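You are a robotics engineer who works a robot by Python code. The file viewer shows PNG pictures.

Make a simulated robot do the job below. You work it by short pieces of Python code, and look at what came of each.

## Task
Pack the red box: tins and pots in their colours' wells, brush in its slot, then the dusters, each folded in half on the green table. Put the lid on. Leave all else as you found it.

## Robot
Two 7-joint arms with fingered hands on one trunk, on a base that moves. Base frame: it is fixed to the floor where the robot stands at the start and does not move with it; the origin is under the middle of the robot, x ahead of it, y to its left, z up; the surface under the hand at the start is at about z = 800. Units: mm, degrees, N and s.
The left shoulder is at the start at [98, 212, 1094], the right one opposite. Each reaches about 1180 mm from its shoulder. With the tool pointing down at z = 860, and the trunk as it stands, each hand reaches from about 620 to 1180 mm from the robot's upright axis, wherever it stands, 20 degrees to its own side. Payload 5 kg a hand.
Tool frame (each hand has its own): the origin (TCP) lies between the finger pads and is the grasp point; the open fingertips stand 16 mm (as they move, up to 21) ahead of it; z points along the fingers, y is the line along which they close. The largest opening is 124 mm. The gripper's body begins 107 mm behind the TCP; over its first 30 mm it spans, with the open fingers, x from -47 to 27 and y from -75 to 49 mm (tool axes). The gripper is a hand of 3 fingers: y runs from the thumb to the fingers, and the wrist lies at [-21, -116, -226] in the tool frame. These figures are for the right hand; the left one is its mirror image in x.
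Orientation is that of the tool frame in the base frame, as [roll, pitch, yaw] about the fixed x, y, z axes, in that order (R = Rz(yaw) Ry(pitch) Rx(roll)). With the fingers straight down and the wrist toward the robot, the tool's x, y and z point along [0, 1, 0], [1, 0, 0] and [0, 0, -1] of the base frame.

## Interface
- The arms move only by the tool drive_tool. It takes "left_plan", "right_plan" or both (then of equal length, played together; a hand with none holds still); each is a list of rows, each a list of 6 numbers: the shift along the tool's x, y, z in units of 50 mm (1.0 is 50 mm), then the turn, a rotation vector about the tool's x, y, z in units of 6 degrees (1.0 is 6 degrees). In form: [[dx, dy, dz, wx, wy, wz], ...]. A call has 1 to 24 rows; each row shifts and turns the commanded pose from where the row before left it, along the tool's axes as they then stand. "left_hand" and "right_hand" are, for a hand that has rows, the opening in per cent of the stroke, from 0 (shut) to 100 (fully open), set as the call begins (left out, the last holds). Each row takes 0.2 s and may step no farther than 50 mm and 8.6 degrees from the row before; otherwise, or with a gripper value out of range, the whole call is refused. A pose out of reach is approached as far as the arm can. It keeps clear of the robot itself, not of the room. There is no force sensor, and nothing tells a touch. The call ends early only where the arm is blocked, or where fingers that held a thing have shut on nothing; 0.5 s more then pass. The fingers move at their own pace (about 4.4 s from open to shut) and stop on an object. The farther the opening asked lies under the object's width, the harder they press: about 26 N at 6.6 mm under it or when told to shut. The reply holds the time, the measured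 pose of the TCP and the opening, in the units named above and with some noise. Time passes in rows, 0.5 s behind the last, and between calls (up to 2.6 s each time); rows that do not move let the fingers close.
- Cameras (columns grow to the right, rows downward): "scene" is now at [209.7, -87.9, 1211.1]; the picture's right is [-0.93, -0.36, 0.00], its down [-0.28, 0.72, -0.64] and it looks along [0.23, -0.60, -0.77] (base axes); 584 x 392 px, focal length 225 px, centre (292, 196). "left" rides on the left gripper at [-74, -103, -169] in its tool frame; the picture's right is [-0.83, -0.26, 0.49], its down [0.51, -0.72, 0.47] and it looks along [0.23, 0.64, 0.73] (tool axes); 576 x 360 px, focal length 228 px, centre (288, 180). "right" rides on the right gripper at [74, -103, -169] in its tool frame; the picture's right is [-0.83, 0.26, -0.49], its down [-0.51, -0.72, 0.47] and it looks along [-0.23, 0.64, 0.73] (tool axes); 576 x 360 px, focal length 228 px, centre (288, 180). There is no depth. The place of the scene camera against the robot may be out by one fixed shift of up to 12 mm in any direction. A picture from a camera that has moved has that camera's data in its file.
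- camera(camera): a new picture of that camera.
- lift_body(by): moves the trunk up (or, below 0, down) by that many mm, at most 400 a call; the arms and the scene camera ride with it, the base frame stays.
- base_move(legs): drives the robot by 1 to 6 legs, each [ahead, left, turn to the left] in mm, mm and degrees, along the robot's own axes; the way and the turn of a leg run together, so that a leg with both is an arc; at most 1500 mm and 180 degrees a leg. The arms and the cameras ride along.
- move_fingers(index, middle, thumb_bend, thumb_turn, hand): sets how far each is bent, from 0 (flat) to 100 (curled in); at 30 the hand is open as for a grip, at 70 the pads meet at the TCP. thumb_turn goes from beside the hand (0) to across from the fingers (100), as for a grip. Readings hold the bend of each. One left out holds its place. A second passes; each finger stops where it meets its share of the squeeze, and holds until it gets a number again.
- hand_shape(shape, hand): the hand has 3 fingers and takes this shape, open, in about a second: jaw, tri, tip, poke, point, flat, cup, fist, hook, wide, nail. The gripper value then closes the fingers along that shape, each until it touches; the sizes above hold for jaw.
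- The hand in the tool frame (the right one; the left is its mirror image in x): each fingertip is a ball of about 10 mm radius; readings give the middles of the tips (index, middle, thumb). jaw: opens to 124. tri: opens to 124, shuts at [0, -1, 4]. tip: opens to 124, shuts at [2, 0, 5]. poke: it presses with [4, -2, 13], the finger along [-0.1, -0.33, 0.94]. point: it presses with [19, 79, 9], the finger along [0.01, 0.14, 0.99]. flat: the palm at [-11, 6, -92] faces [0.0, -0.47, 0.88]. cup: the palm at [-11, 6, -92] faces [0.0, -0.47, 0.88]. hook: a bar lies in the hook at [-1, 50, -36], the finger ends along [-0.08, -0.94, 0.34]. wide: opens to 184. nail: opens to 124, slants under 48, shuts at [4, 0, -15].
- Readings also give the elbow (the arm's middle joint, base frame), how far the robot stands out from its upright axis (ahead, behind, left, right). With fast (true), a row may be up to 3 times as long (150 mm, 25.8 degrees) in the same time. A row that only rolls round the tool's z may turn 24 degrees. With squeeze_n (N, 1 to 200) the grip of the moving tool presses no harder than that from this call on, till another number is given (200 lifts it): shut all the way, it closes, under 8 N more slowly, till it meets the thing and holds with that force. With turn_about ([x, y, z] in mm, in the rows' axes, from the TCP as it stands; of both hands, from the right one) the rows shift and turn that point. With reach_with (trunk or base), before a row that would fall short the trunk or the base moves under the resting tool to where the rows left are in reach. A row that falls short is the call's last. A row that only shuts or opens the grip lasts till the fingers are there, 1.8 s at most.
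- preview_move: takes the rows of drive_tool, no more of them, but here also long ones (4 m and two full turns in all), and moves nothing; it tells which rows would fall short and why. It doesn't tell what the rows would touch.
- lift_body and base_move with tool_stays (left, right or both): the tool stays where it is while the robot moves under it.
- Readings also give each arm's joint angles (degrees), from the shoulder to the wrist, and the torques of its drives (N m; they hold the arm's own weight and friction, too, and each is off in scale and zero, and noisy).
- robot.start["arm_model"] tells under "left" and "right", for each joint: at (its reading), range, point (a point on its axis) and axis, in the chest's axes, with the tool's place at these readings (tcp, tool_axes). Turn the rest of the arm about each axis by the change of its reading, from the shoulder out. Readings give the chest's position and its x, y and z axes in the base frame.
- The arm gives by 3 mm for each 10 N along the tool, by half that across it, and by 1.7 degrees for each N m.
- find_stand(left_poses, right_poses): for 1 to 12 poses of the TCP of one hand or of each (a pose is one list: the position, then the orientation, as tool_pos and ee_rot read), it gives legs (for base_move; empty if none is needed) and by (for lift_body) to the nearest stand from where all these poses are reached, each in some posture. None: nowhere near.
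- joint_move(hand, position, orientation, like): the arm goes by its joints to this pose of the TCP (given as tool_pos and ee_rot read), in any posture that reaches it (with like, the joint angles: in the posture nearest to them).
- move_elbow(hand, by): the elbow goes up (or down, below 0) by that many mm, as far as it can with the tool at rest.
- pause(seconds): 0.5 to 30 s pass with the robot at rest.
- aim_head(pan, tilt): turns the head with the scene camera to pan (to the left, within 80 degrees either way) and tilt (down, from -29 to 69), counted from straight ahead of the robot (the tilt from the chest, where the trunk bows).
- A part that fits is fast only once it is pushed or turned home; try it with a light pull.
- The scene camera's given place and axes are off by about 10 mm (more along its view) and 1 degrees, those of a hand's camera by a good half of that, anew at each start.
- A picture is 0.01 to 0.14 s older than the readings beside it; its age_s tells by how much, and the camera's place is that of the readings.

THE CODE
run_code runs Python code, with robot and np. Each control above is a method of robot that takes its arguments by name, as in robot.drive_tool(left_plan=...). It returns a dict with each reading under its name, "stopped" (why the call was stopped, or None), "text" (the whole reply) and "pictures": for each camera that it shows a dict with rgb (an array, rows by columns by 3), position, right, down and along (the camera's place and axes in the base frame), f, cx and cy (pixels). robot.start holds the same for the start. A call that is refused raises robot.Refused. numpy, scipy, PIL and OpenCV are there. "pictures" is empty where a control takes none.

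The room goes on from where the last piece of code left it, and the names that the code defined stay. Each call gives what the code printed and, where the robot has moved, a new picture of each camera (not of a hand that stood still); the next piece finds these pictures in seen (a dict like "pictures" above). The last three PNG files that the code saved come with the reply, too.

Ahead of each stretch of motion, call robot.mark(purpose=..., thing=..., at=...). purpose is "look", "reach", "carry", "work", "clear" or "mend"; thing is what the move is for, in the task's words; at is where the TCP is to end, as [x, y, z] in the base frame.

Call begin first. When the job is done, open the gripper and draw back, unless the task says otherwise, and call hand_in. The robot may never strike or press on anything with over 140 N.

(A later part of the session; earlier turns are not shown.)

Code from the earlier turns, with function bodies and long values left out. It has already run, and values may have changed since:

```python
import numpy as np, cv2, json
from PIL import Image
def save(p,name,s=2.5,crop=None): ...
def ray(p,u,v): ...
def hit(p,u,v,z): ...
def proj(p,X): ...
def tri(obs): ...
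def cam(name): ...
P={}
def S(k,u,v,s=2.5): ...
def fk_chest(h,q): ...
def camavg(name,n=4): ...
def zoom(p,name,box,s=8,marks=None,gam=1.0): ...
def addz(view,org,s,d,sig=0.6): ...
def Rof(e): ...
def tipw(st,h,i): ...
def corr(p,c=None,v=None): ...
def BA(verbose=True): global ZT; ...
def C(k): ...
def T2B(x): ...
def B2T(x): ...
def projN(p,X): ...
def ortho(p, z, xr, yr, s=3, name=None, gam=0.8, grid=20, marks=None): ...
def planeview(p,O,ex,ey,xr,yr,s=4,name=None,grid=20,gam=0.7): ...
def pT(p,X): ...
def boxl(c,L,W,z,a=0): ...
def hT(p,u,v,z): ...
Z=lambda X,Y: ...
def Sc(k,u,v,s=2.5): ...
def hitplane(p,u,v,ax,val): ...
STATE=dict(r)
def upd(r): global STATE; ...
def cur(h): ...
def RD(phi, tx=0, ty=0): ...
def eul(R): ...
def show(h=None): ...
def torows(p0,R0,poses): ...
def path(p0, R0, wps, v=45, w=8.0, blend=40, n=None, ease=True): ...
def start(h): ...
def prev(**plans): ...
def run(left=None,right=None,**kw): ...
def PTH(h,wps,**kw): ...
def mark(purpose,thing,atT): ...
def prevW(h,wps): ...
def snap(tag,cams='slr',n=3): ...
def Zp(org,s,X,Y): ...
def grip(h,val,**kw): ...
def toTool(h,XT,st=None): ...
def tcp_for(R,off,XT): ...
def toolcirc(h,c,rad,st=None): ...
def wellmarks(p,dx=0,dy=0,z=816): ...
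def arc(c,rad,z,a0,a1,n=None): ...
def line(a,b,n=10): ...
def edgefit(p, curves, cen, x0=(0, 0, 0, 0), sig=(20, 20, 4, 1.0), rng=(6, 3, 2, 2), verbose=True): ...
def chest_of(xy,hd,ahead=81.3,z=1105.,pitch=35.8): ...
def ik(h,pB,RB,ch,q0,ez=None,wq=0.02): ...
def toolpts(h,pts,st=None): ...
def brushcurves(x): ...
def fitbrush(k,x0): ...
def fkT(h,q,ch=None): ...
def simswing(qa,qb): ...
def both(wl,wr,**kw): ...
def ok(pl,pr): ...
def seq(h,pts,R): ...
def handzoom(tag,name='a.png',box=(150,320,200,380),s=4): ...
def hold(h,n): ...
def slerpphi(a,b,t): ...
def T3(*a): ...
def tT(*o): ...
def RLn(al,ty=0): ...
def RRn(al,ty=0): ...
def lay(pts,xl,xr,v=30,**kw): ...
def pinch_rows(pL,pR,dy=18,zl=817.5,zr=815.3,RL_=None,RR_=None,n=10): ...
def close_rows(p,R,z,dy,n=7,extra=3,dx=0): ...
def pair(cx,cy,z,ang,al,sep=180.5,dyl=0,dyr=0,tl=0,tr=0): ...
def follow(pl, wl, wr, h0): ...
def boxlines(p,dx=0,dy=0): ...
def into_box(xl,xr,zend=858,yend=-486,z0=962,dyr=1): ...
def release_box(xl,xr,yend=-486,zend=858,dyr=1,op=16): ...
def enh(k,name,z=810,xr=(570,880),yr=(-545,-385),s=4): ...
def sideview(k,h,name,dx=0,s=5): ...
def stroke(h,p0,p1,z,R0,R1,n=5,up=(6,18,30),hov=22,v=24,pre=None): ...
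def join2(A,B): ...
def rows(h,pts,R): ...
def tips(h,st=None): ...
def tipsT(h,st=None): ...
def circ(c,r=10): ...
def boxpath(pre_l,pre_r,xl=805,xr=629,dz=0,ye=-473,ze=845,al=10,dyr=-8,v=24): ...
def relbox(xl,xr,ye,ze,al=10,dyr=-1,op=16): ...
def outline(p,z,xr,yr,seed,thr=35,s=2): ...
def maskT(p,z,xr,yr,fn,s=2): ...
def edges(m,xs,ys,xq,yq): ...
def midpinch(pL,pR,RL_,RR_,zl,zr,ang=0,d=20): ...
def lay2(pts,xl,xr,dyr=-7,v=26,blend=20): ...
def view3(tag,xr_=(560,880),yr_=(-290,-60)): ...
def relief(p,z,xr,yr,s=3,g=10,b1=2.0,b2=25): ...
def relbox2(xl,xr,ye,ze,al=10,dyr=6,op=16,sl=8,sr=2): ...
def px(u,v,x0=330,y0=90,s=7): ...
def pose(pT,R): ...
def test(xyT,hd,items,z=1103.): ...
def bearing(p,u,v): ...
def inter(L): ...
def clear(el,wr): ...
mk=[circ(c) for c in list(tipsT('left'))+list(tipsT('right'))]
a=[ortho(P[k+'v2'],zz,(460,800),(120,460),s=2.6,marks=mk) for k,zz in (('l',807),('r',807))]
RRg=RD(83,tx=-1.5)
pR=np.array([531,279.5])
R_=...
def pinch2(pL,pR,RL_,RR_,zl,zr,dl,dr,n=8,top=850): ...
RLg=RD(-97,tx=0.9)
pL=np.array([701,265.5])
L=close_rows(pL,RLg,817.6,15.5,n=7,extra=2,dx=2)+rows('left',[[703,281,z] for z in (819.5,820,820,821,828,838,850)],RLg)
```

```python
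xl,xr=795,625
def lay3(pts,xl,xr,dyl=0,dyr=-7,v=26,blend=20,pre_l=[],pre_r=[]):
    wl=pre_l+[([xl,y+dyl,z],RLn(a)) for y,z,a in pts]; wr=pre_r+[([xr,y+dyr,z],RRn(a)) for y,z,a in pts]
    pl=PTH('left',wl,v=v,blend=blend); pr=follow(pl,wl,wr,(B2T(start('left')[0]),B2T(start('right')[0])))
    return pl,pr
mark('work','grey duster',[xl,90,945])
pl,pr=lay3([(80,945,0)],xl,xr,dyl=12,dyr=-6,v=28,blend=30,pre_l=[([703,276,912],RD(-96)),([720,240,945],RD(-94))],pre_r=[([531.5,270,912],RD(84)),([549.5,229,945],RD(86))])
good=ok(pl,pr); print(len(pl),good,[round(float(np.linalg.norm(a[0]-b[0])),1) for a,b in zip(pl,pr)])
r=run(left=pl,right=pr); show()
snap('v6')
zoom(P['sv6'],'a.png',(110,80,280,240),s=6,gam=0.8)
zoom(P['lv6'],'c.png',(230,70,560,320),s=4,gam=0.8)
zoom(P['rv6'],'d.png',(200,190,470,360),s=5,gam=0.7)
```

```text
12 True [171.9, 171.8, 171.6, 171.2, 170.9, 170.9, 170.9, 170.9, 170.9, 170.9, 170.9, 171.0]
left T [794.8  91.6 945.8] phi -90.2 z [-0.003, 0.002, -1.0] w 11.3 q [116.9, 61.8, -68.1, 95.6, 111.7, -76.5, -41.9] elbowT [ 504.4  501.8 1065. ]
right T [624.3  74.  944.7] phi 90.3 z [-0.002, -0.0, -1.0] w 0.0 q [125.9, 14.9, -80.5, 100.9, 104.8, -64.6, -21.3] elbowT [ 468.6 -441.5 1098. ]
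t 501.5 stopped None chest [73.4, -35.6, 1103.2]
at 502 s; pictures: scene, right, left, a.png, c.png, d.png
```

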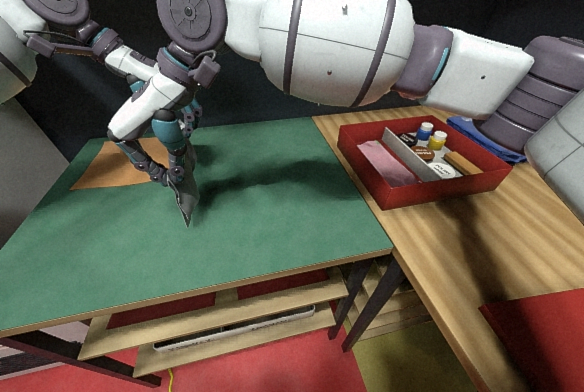

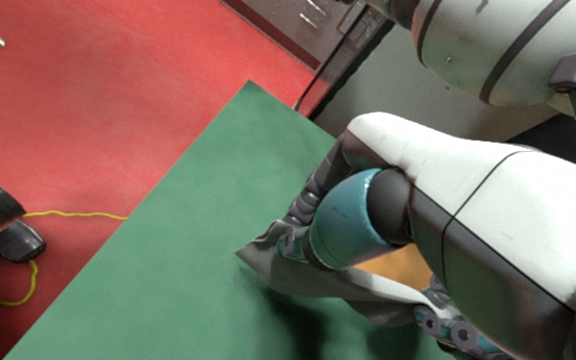

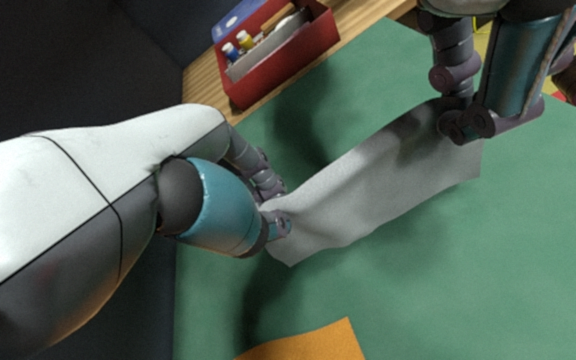

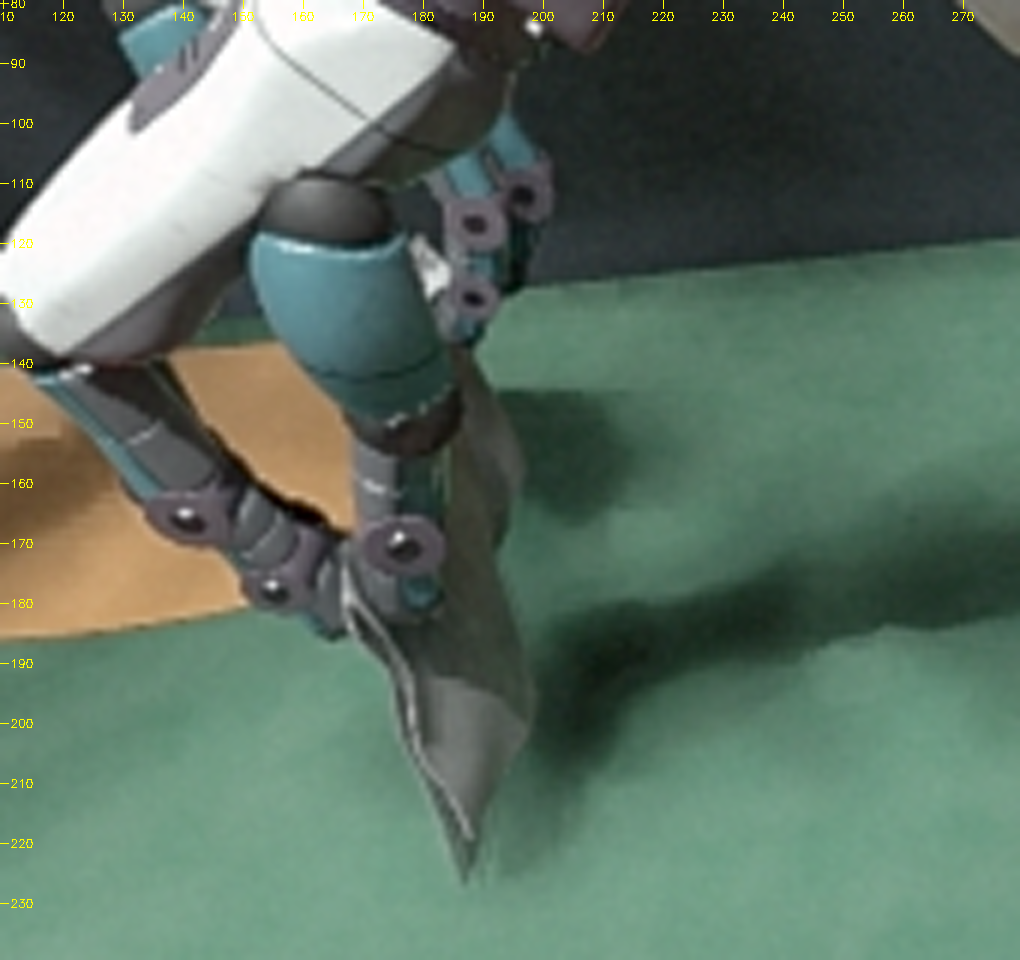

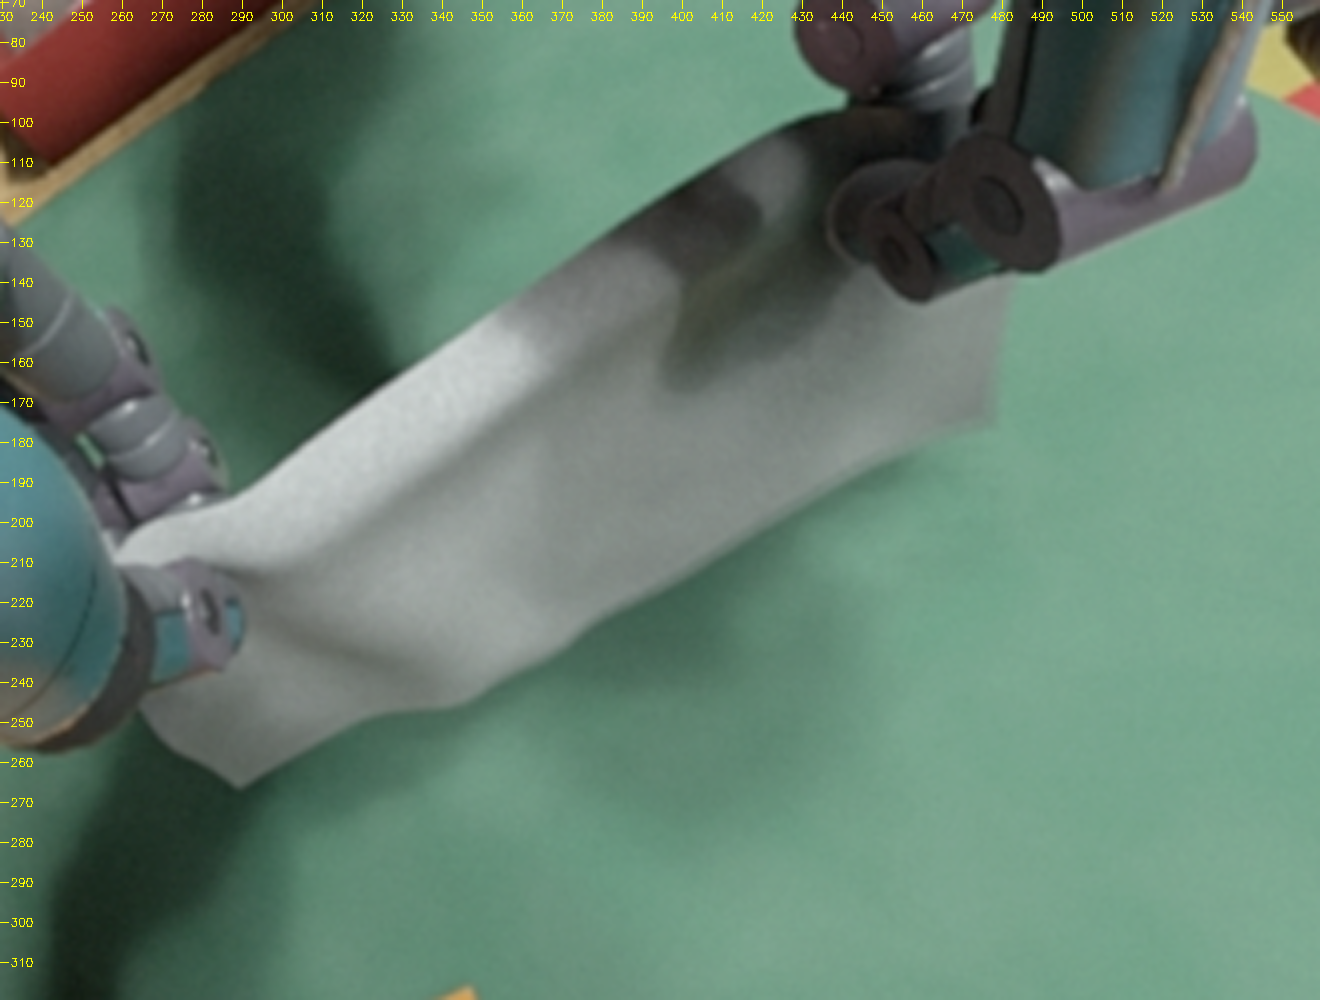

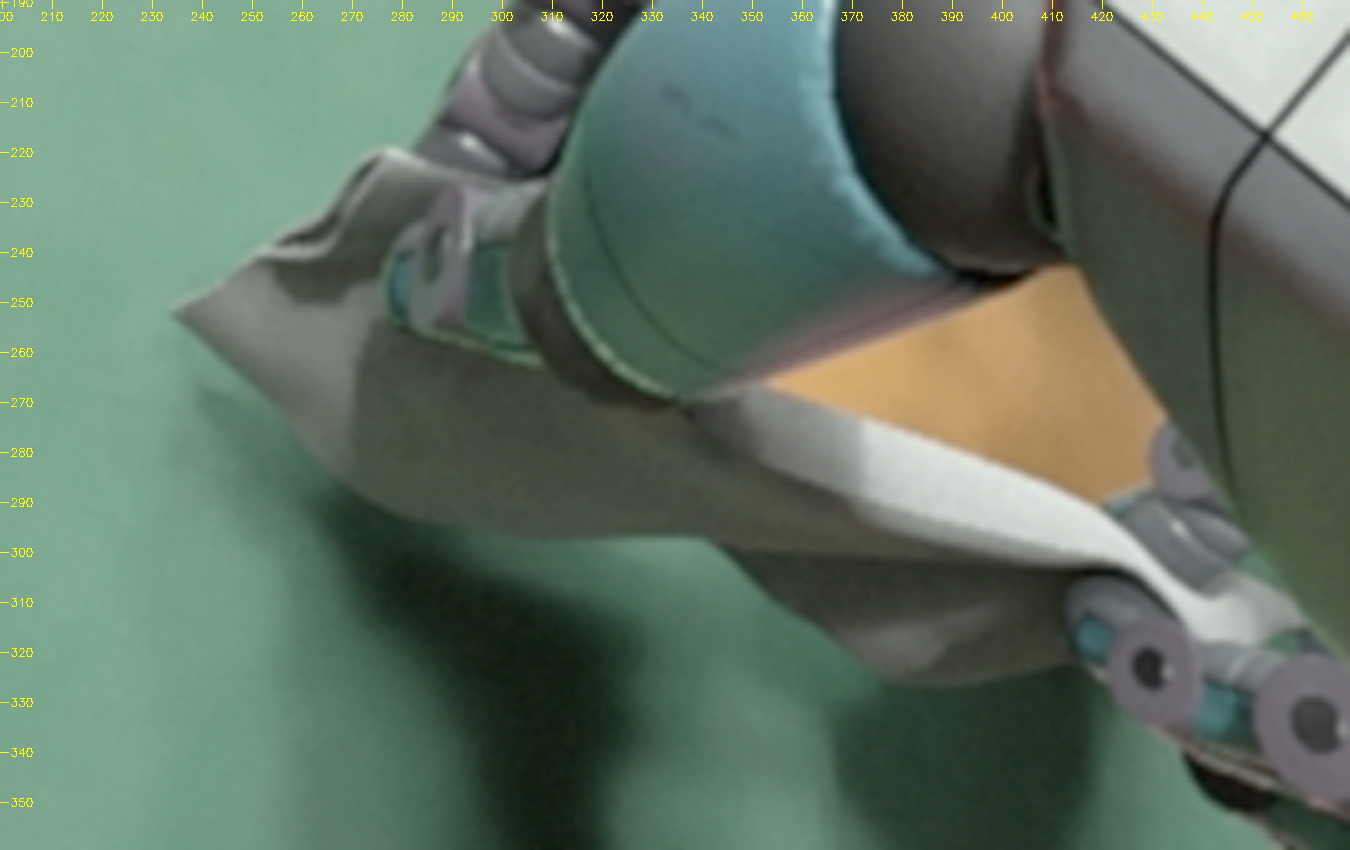

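```python
mark('work','grey duster',[xl,-200,828])
pts=[(55,922,0),(-15,897,6),(-105,870,13),(-172,848,12),(-202,833,4),(-212,828,0)]
pl,pr=lay3(pts,xl,xr,dyl=12,dyr=-6,v=26)
good=ok(pl,pr); print(len(pl),good)
r=run(left=pl,right=pr); show()
snap('v7'); view3('v7')
```

```text
14 True
left T [ 794.5 -200.1  828.3] phi -90.0 z [-0.0, 0.003, -1.0] w 10.7 q [113.8, 34.6, -76.2, 87.3, 95.3, -62.7, -26.5] elbowT [ 606.9  304.1 1012. ]
right T [ 625.4 -218.3  828.2] phi 89.9 z [-0.0, -0.002, -1.0] w 0.0 q [113.1, 43.2, -77.7, 104.9, 108.8, -70.0, -48.6] elbowT [ 309.4 -619.  1016.1]
t 505.4 stopped None chest [73.7, -35.9, 1102.3]
at 505 s; pictures: scene, right, left, a.png, c.png, d.png
```

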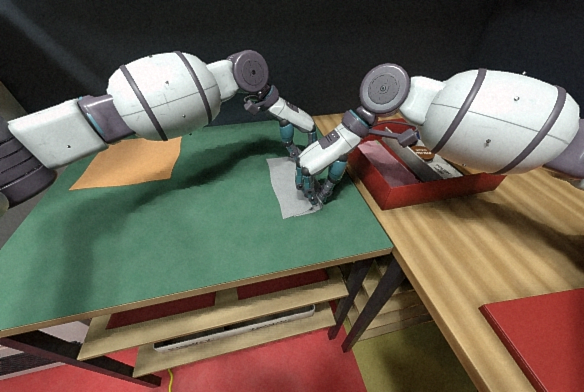

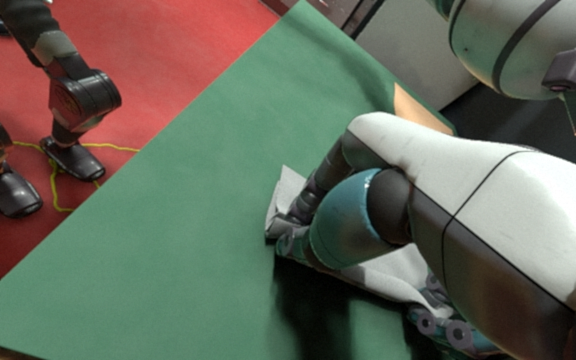

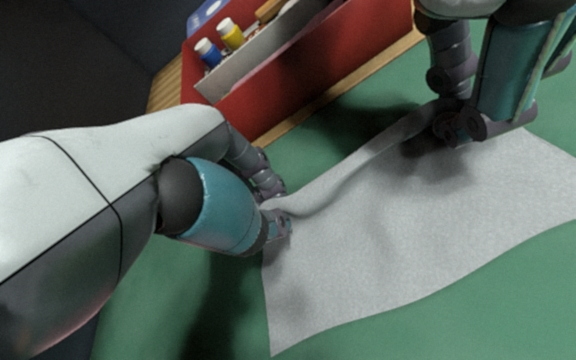

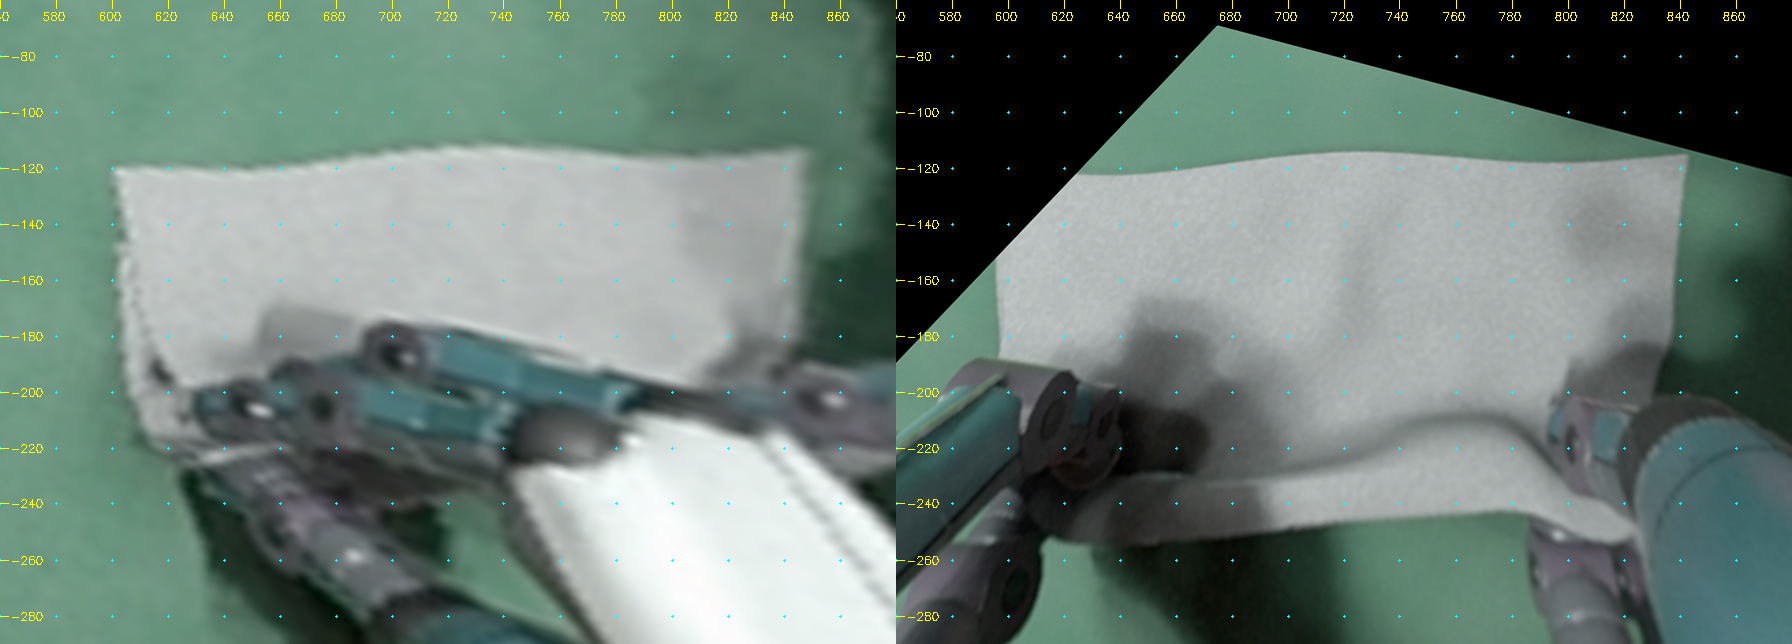

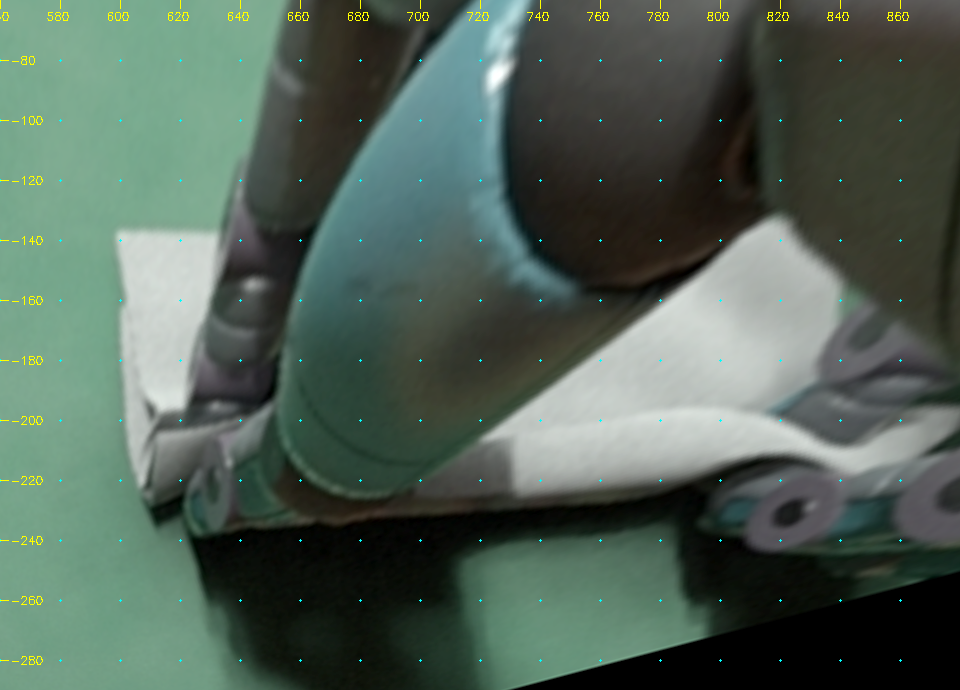

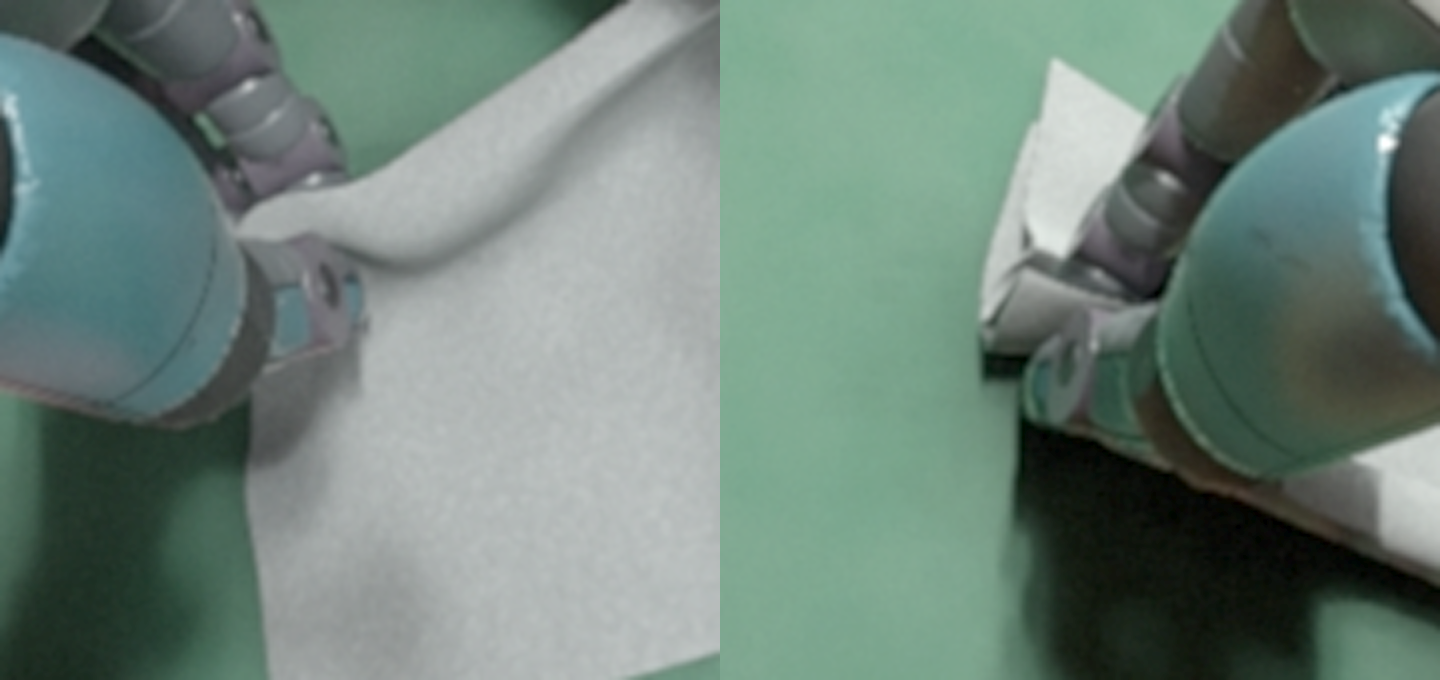

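```python
def drelease(xl,xr,ybl,ybr,Dl,Dr,offl0,offr0,op=28,zl=814.3,zr=812.8):
    n=10; prof=np.array([0,.03,.09,.18,.3,.45,.62,.79,.93,1]); L=[];R_=[]
    for k in range(n):
        t=min(7,2.5*(k+1)); dz=[6,3,1][k] if k<3 else 0
        ol=offl0+(-op-offl0)*min(1,((k+1)/7)**0.85); orr=offr0+(op-offr0)*min(1,(k+1)/7.5)
        Rl=RD(-90,tx=-t); Rr=RD(90,tx=t)
        L.append((T2B(tcp_for(Rl,np.array([0,ol,4.2]),[xl,ybl-Dl*prof[k],zl+dz])),Rl))
        R_.append((T2B(tcp_for(Rr,np.array([0,orr,4.8]),[xr,ybr-Dr*prof[k],zr+dz])),Rr))
    pl,pr=B2T(L[-1][0]),B2T(R_[-1][0])
    for up,t in ((6,7),(14,5),(21,2),(24,0)):
        L.append((T2B(pl+[0,0,up]),RD(-90,tx=-t))); R_.append((T2B(pr+[0,0,up]),RD(90,tx=t)))
    return L,R_
pl,pr=drelease(795,625,-204,-213,34,25,4,5.5)
print([B2T(p[0]).round(1).tolist() for p in pl]); print([B2T(p[0]).round(1).tolist() for p in pr])
mark('work','grey duster',B2T(pl[-1][0]))
if ok(pl,pr):
    r=run(left=pl,right=pr,left_hand=28,right_hand=28); show()
    snap('v8'); view3('v8',yr_=(-330,-100))
```

```text
[[795.0, -205.9, 824.6], [795.0, -211.7, 822.1], [795.0, -218.0, 820.9], [795.0, -225.4, 820.4], [795.0, -233.6, 820.9], [795.0, -242.7, 821.4], [795.0, -252.4, 821.9], [795.0, -258.1, 821.9], [795.0, -262.9, 821.9], [795.0, -265.3, 821.9], [795.0, -265.3, 827.9], [795.0, -265.3, 835.9], [795.0, -265.3, 842.9], [795.0, -265.3, 845.9]]
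[[625.0, -221.3, 824.0], [625.0, -224.8, 821.6], [625.0, -229.1, 820.3], [625.0, -234.3, 819.7], [625.0, -240.3, 820.1], [625.0, -247.0, 820.4], [625.0, -254.2, 820.8], [625.0, -260.0, 821.0], [625.0, -263.5, 821.0], [625.0, -265.2, 821.0], [625.0, -265.2, 827.0], [625.0, -265.2, 835.0], [625.0, -265.2, 842.0], [625.0, -265.2, 845.0]]
left T [ 793.9 -265.9  846. ] phi -90.1 z [0.003, -0.002, -1.0] w 36.5 q [116.3, 27.7, -77.4, 82.3, 94.7, -62.4, -24.3] elbowT [ 621.8  245.8 1025.1]
right T [ 625.4 -265.3  845.6] phi 90.1 z [0.002, 0.002, -1.0] w 34.8 q [113.8, 46.7, -76.3, 103.4, 112.0, -73.0, -53.0] elbowT [ 286.9 -635.3 1025. ]
t 508.8 stopped None chest [73.4, -35.8, 1102.3]
at 509 s; pictures: scene, right, left, a.png, c.png, d.png
```

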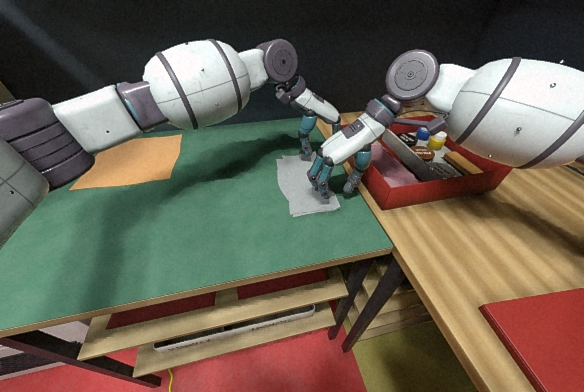

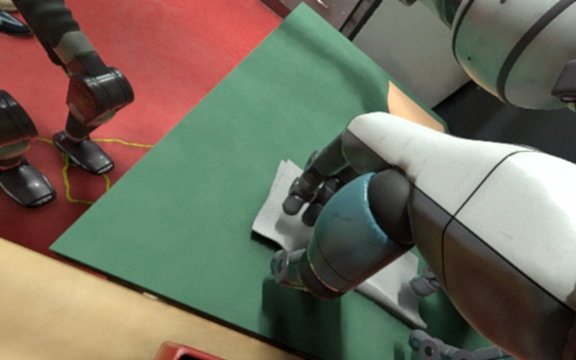

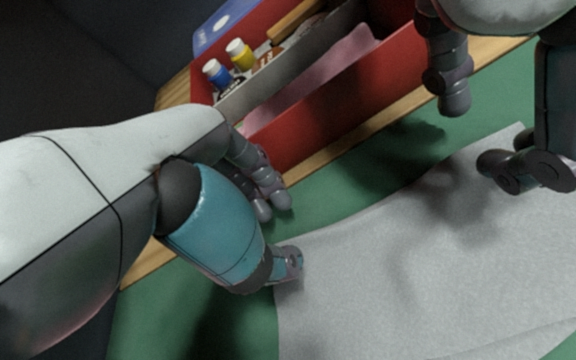

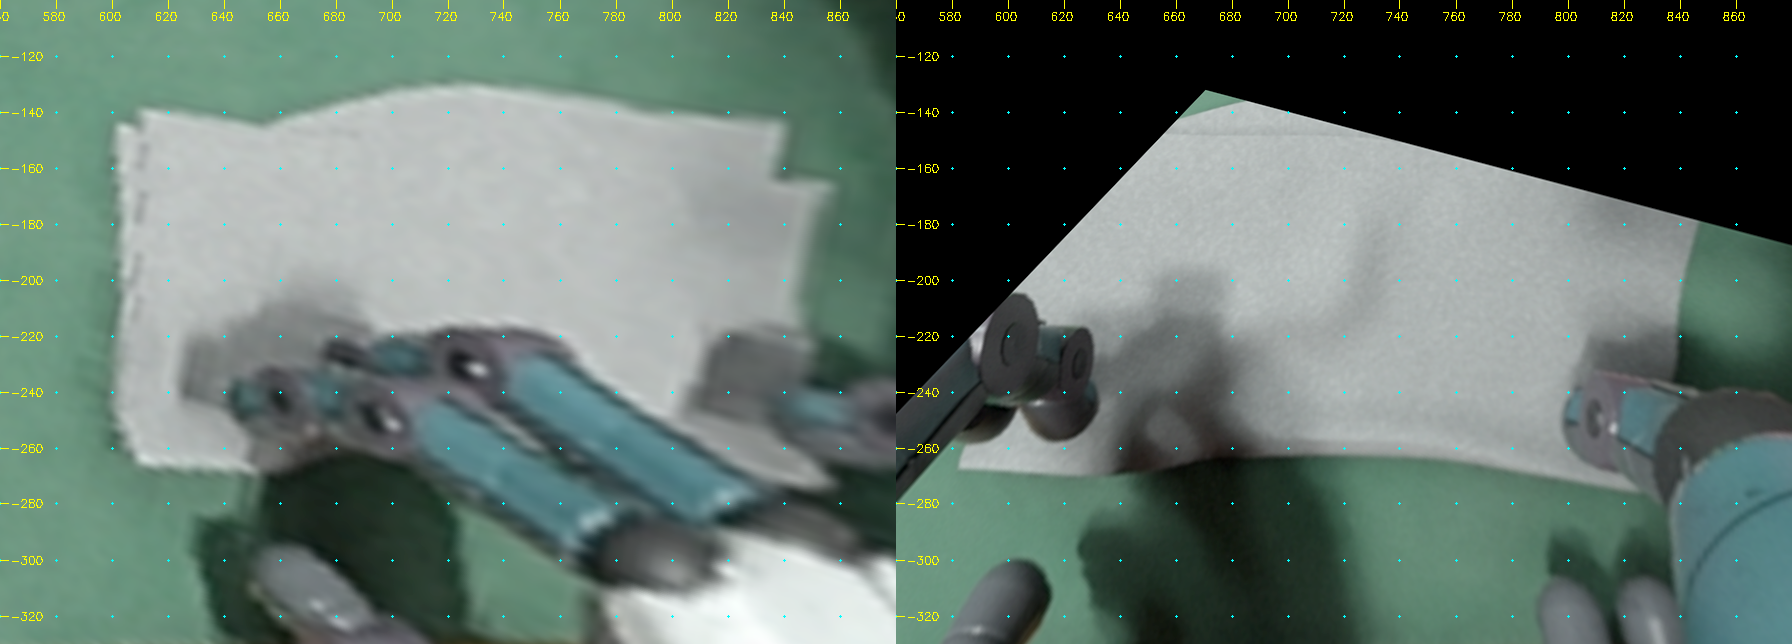

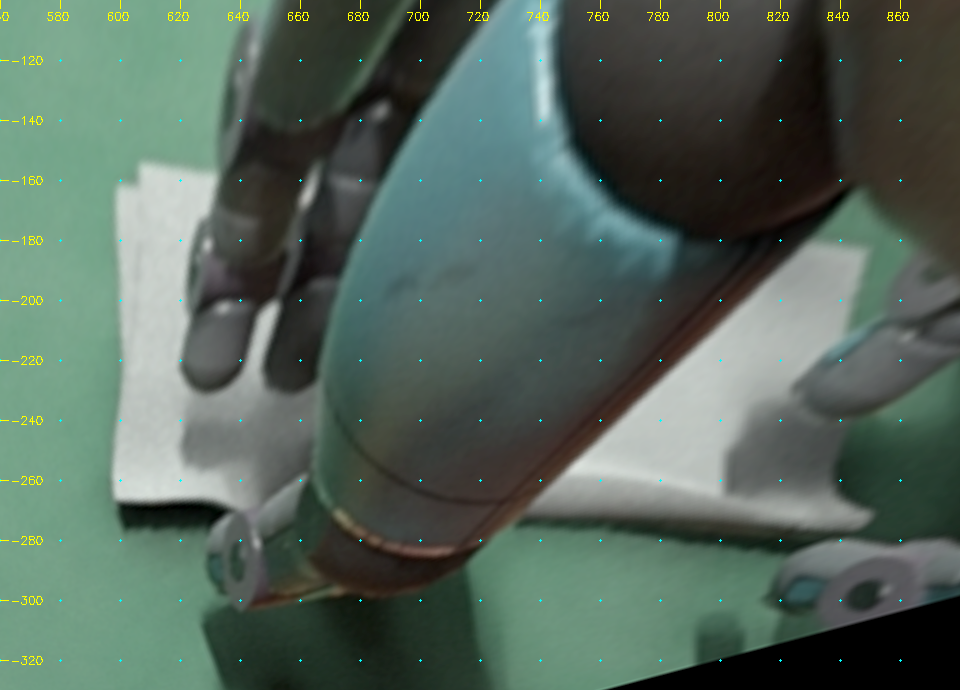

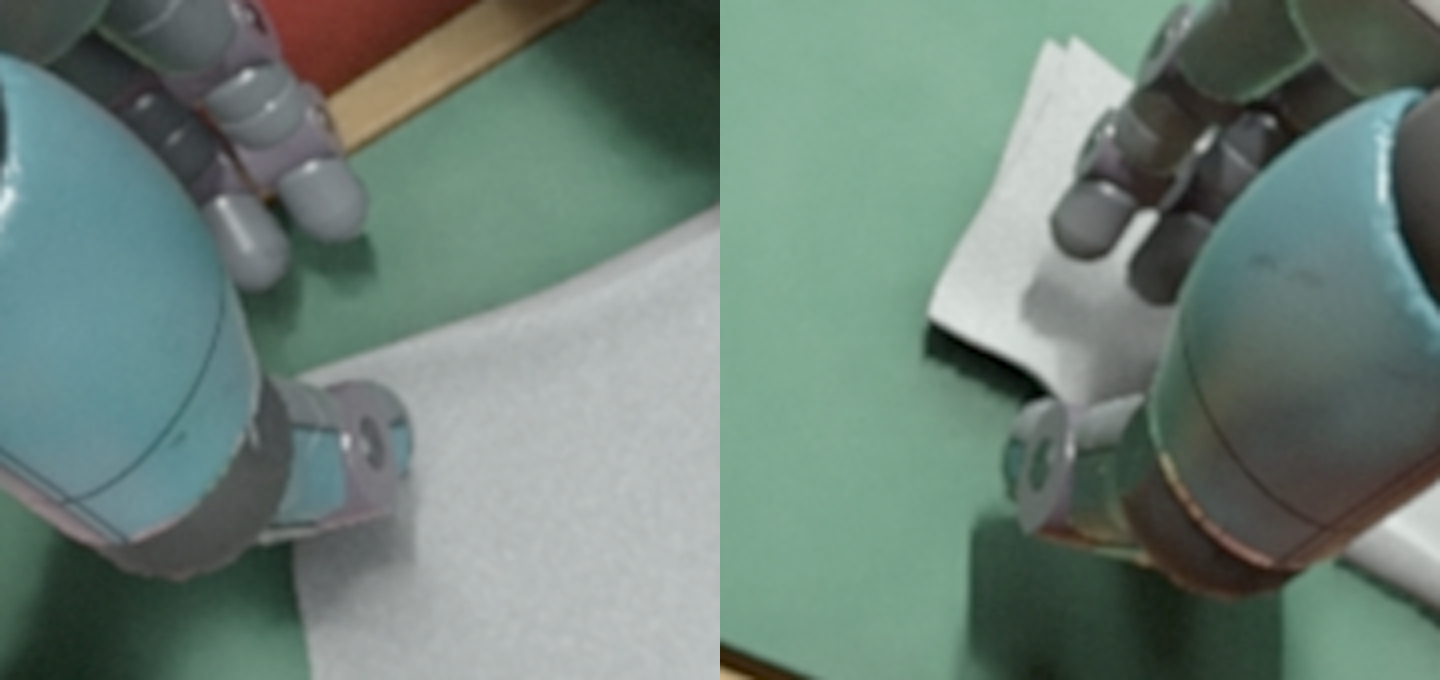

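```python
Rs=RD(-90,tx=-13); off=np.array([0,-28,4.3])
p0=tcp_for(Rs,off,[815,-180,814.5]); p1=tcp_for(Rs,off,[804,-150,814.5])
mark('work','grey duster',p1)
ap,mid,end=stroke('left',p0,p1,p0[2],Rs,Rs,n=5,up=(6,),hov=16,v=22)
end+=PTH('left',[([p1[0],p1[1],p1[2]+18],Rs)],v=30)[:0]
end+=[(T2B([p1[0]-1,p1[1]-6,p1[2]+18]),RD(-90,tx=-11)),(T2B([801,-205,846]),RD(-90,tx=-6)),(T2B([799,-230,846]),RD(-90,tx=-2)),(T2B([798,-238,844]),RD(-90,tx=-1))]
pl=ap+mid+end; print(len(pl))
r=run(left=pl); show()
snap('v9'); view3('v9',yr_=(-330,-100))
```

```text
16
left T [ 797.3 -238.2  844. ] phi -90.2 z [0.002, -0.016, -1.0] w 35.1 q [114.9, 30.6, -75.6, 84.2, 95.2, -62.8, -25.9] elbowT [ 616.1  271.2 1015.8]
right T [ 625.2 -264.4  845.9] phi 90.1 z [0.0, -0.0, -1.0] w 34.8 q [114.7, 46.8, -77.3, 103.5, 112.5, -72.5, -53.1] elbowT [ 287.  -635.5 1029.1]
t 512.4 stopped None chest [74.0, -35.6, 1101.4]
at 512 s; pictures: scene, left, a.png, c.png, d.png
```

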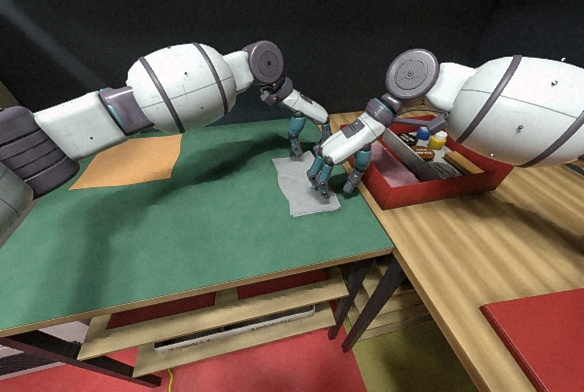

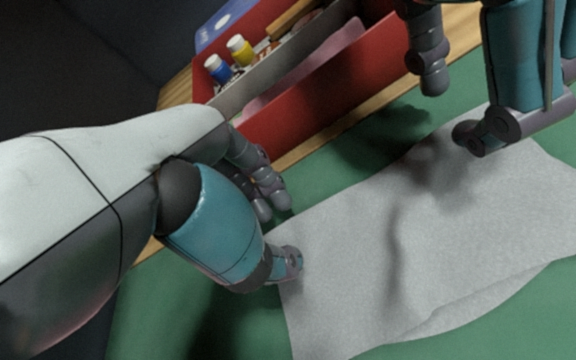

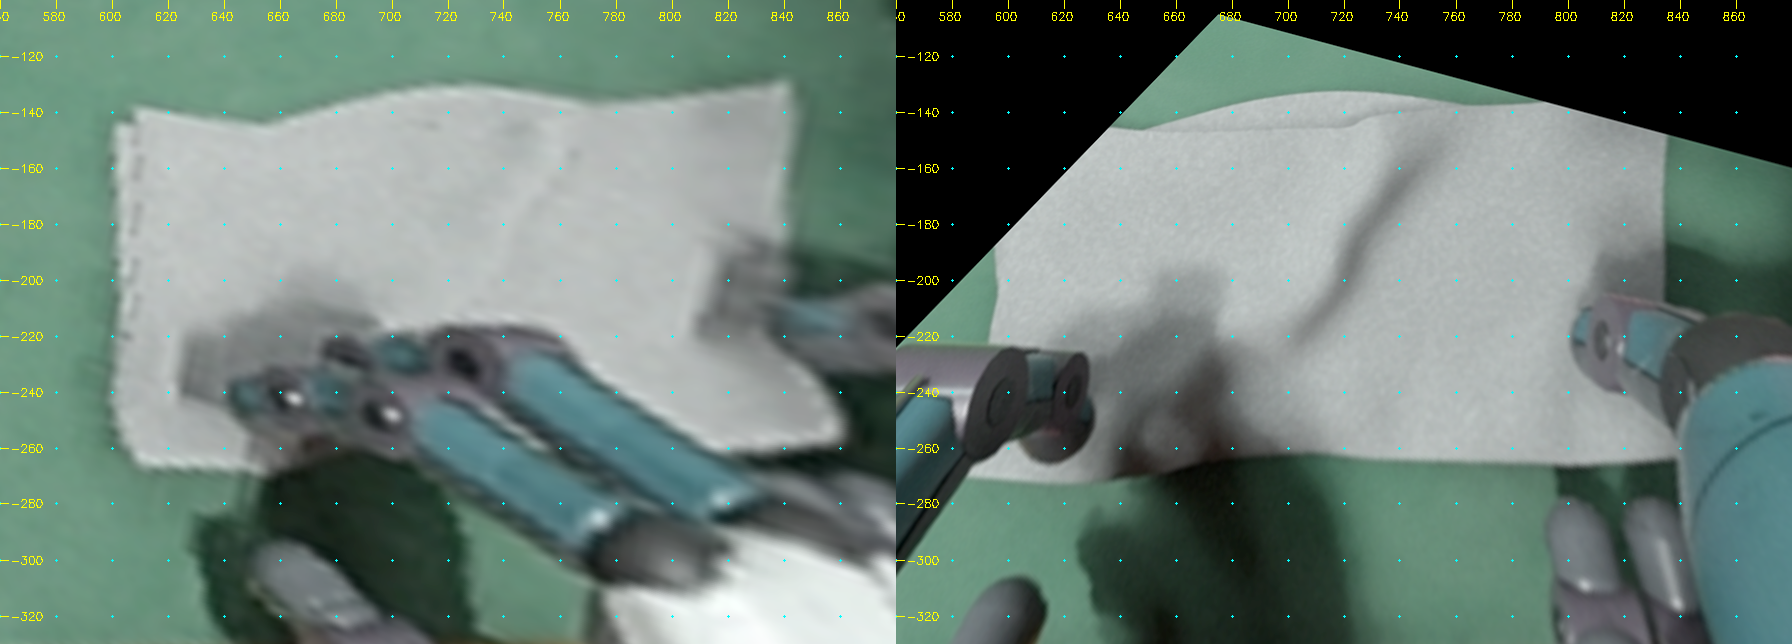

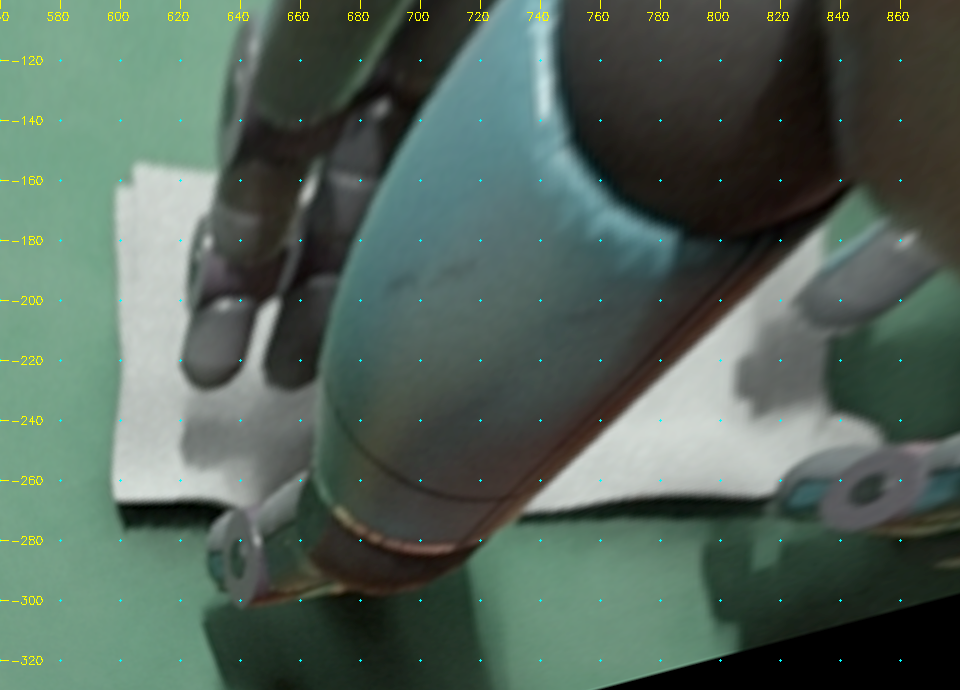

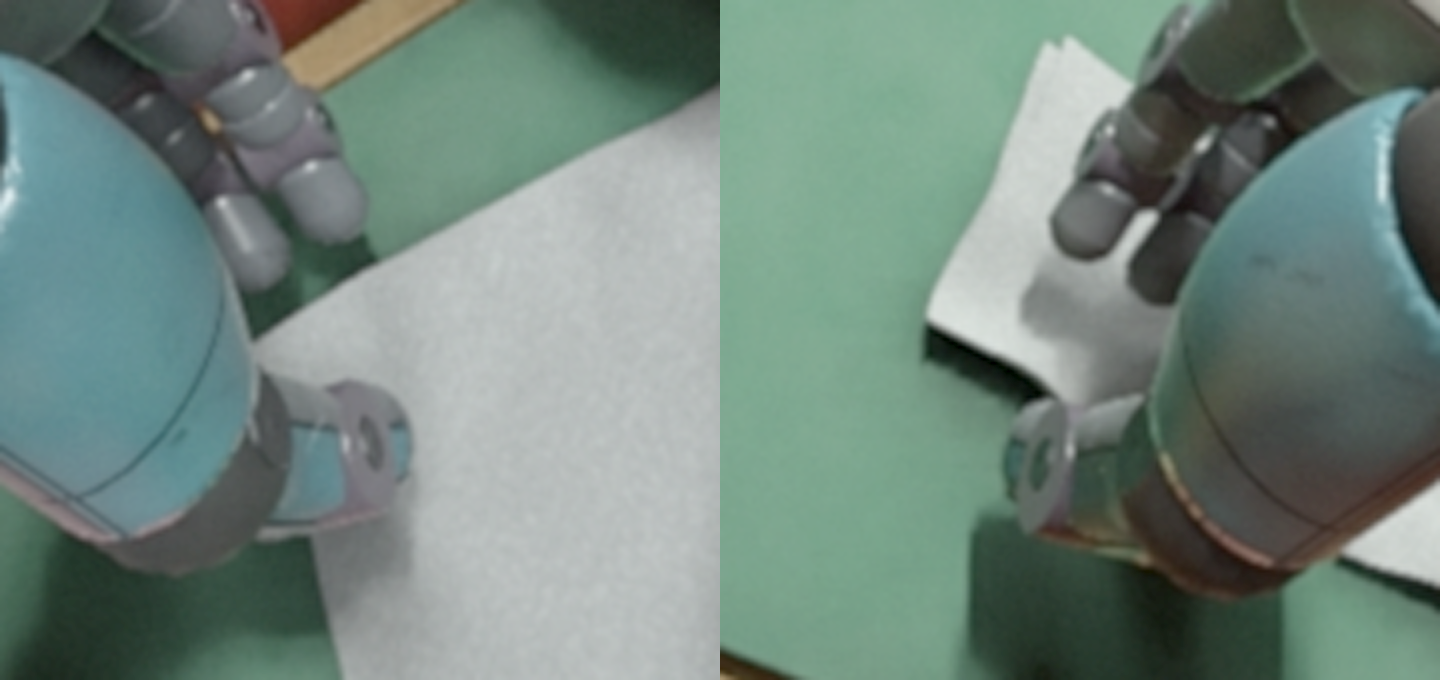

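```python
RLc=RD(-90,tx=-0.9); RRc=RD(90,tx=-1.8)
pL=np.array([798,-248.5]); pR=np.array([625,-258.])
mark('reach','grey duster',[*pL,818.5])
pl,pr=both([([*pL,836],RLc),([*pL,818.5],RLc)],[([*pR,836],RRc),([*pR,816.5],RRc)],v=9,blend=4)
r=run(left=pl,right=pr,left_hand=24,right_hand=24); show()
L=close_rows(pL,RLc,818.5,8,n=6,extra=2)+rows('left',[[798,-240.5,z] for z in (820.5,821,821.5,828,838,850)],RLc)
R_=close_rows(pR,RRc,816.5,8,n=6,extra=2)+rows('right',[[625,-250,z] for z in (818.5,819,819.5,827,838,850)],RRc)
r=run(left=L,right=R_,left_hand=0,right_hand=0,squeeze_n=22); show(); print(STATE['left_fingertips'],STATE['right_fingertips'])
snap('u1'); view3('u1',yr_=(-330,-100))
```

```text
left T [ 797.  -249.5  820.8] phi -90.2 z [0.005, -0.017, -1.0] w 31.9 q [113.7, 29.4, -76.9, 83.0, 94.3, -60.8, -26.4] elbowT [ 615.9  262.  1008. ]
right T [ 625.2 -257.5  820.2] phi 90.1 z [0.002, 0.03, -1.0] w 28.4 q [111.8, 46.6, -77.2, 103.1, 111.9, -70.4, -54.7] elbowT [ 284.7 -633.9 1012.9]
t 513.8 stopped None chest [72.7, -35.4, 1103.4]
left T [ 797.1 -240.7  849.7] phi -90.3 z [0.002, -0.017, -1.0] w 0.0 q [115.0, 30.4, -75.4, 84.1, 95.2, -63.0, -25.7] elbowT [ 616.4  269.1 1019.2]
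right T [ 625.  -249.3  850.9] phi 90.1 z [-0.0, 0.031, -1.0] w 0.0 q [114.2, 46.1, -76.7, 103.8, 113.3, -71.4, -52.5] elbowT [ 290.9 -632.8 1027. ]
t 517.2 stopped None chest [73.5, -35.8, 1102.8]
[[-9.0, 5.7, 4.8], [15.6, 2.4, 5.0], [-0.5, -10.3, 2.7]] [[4.8, 6.2, 4.8], [-14.2, 1.3, 4.0], [-2.0, -10.2, 3.6]]
at 517 s; pictures: scene, right, left, a.png, c.png, d.png
```

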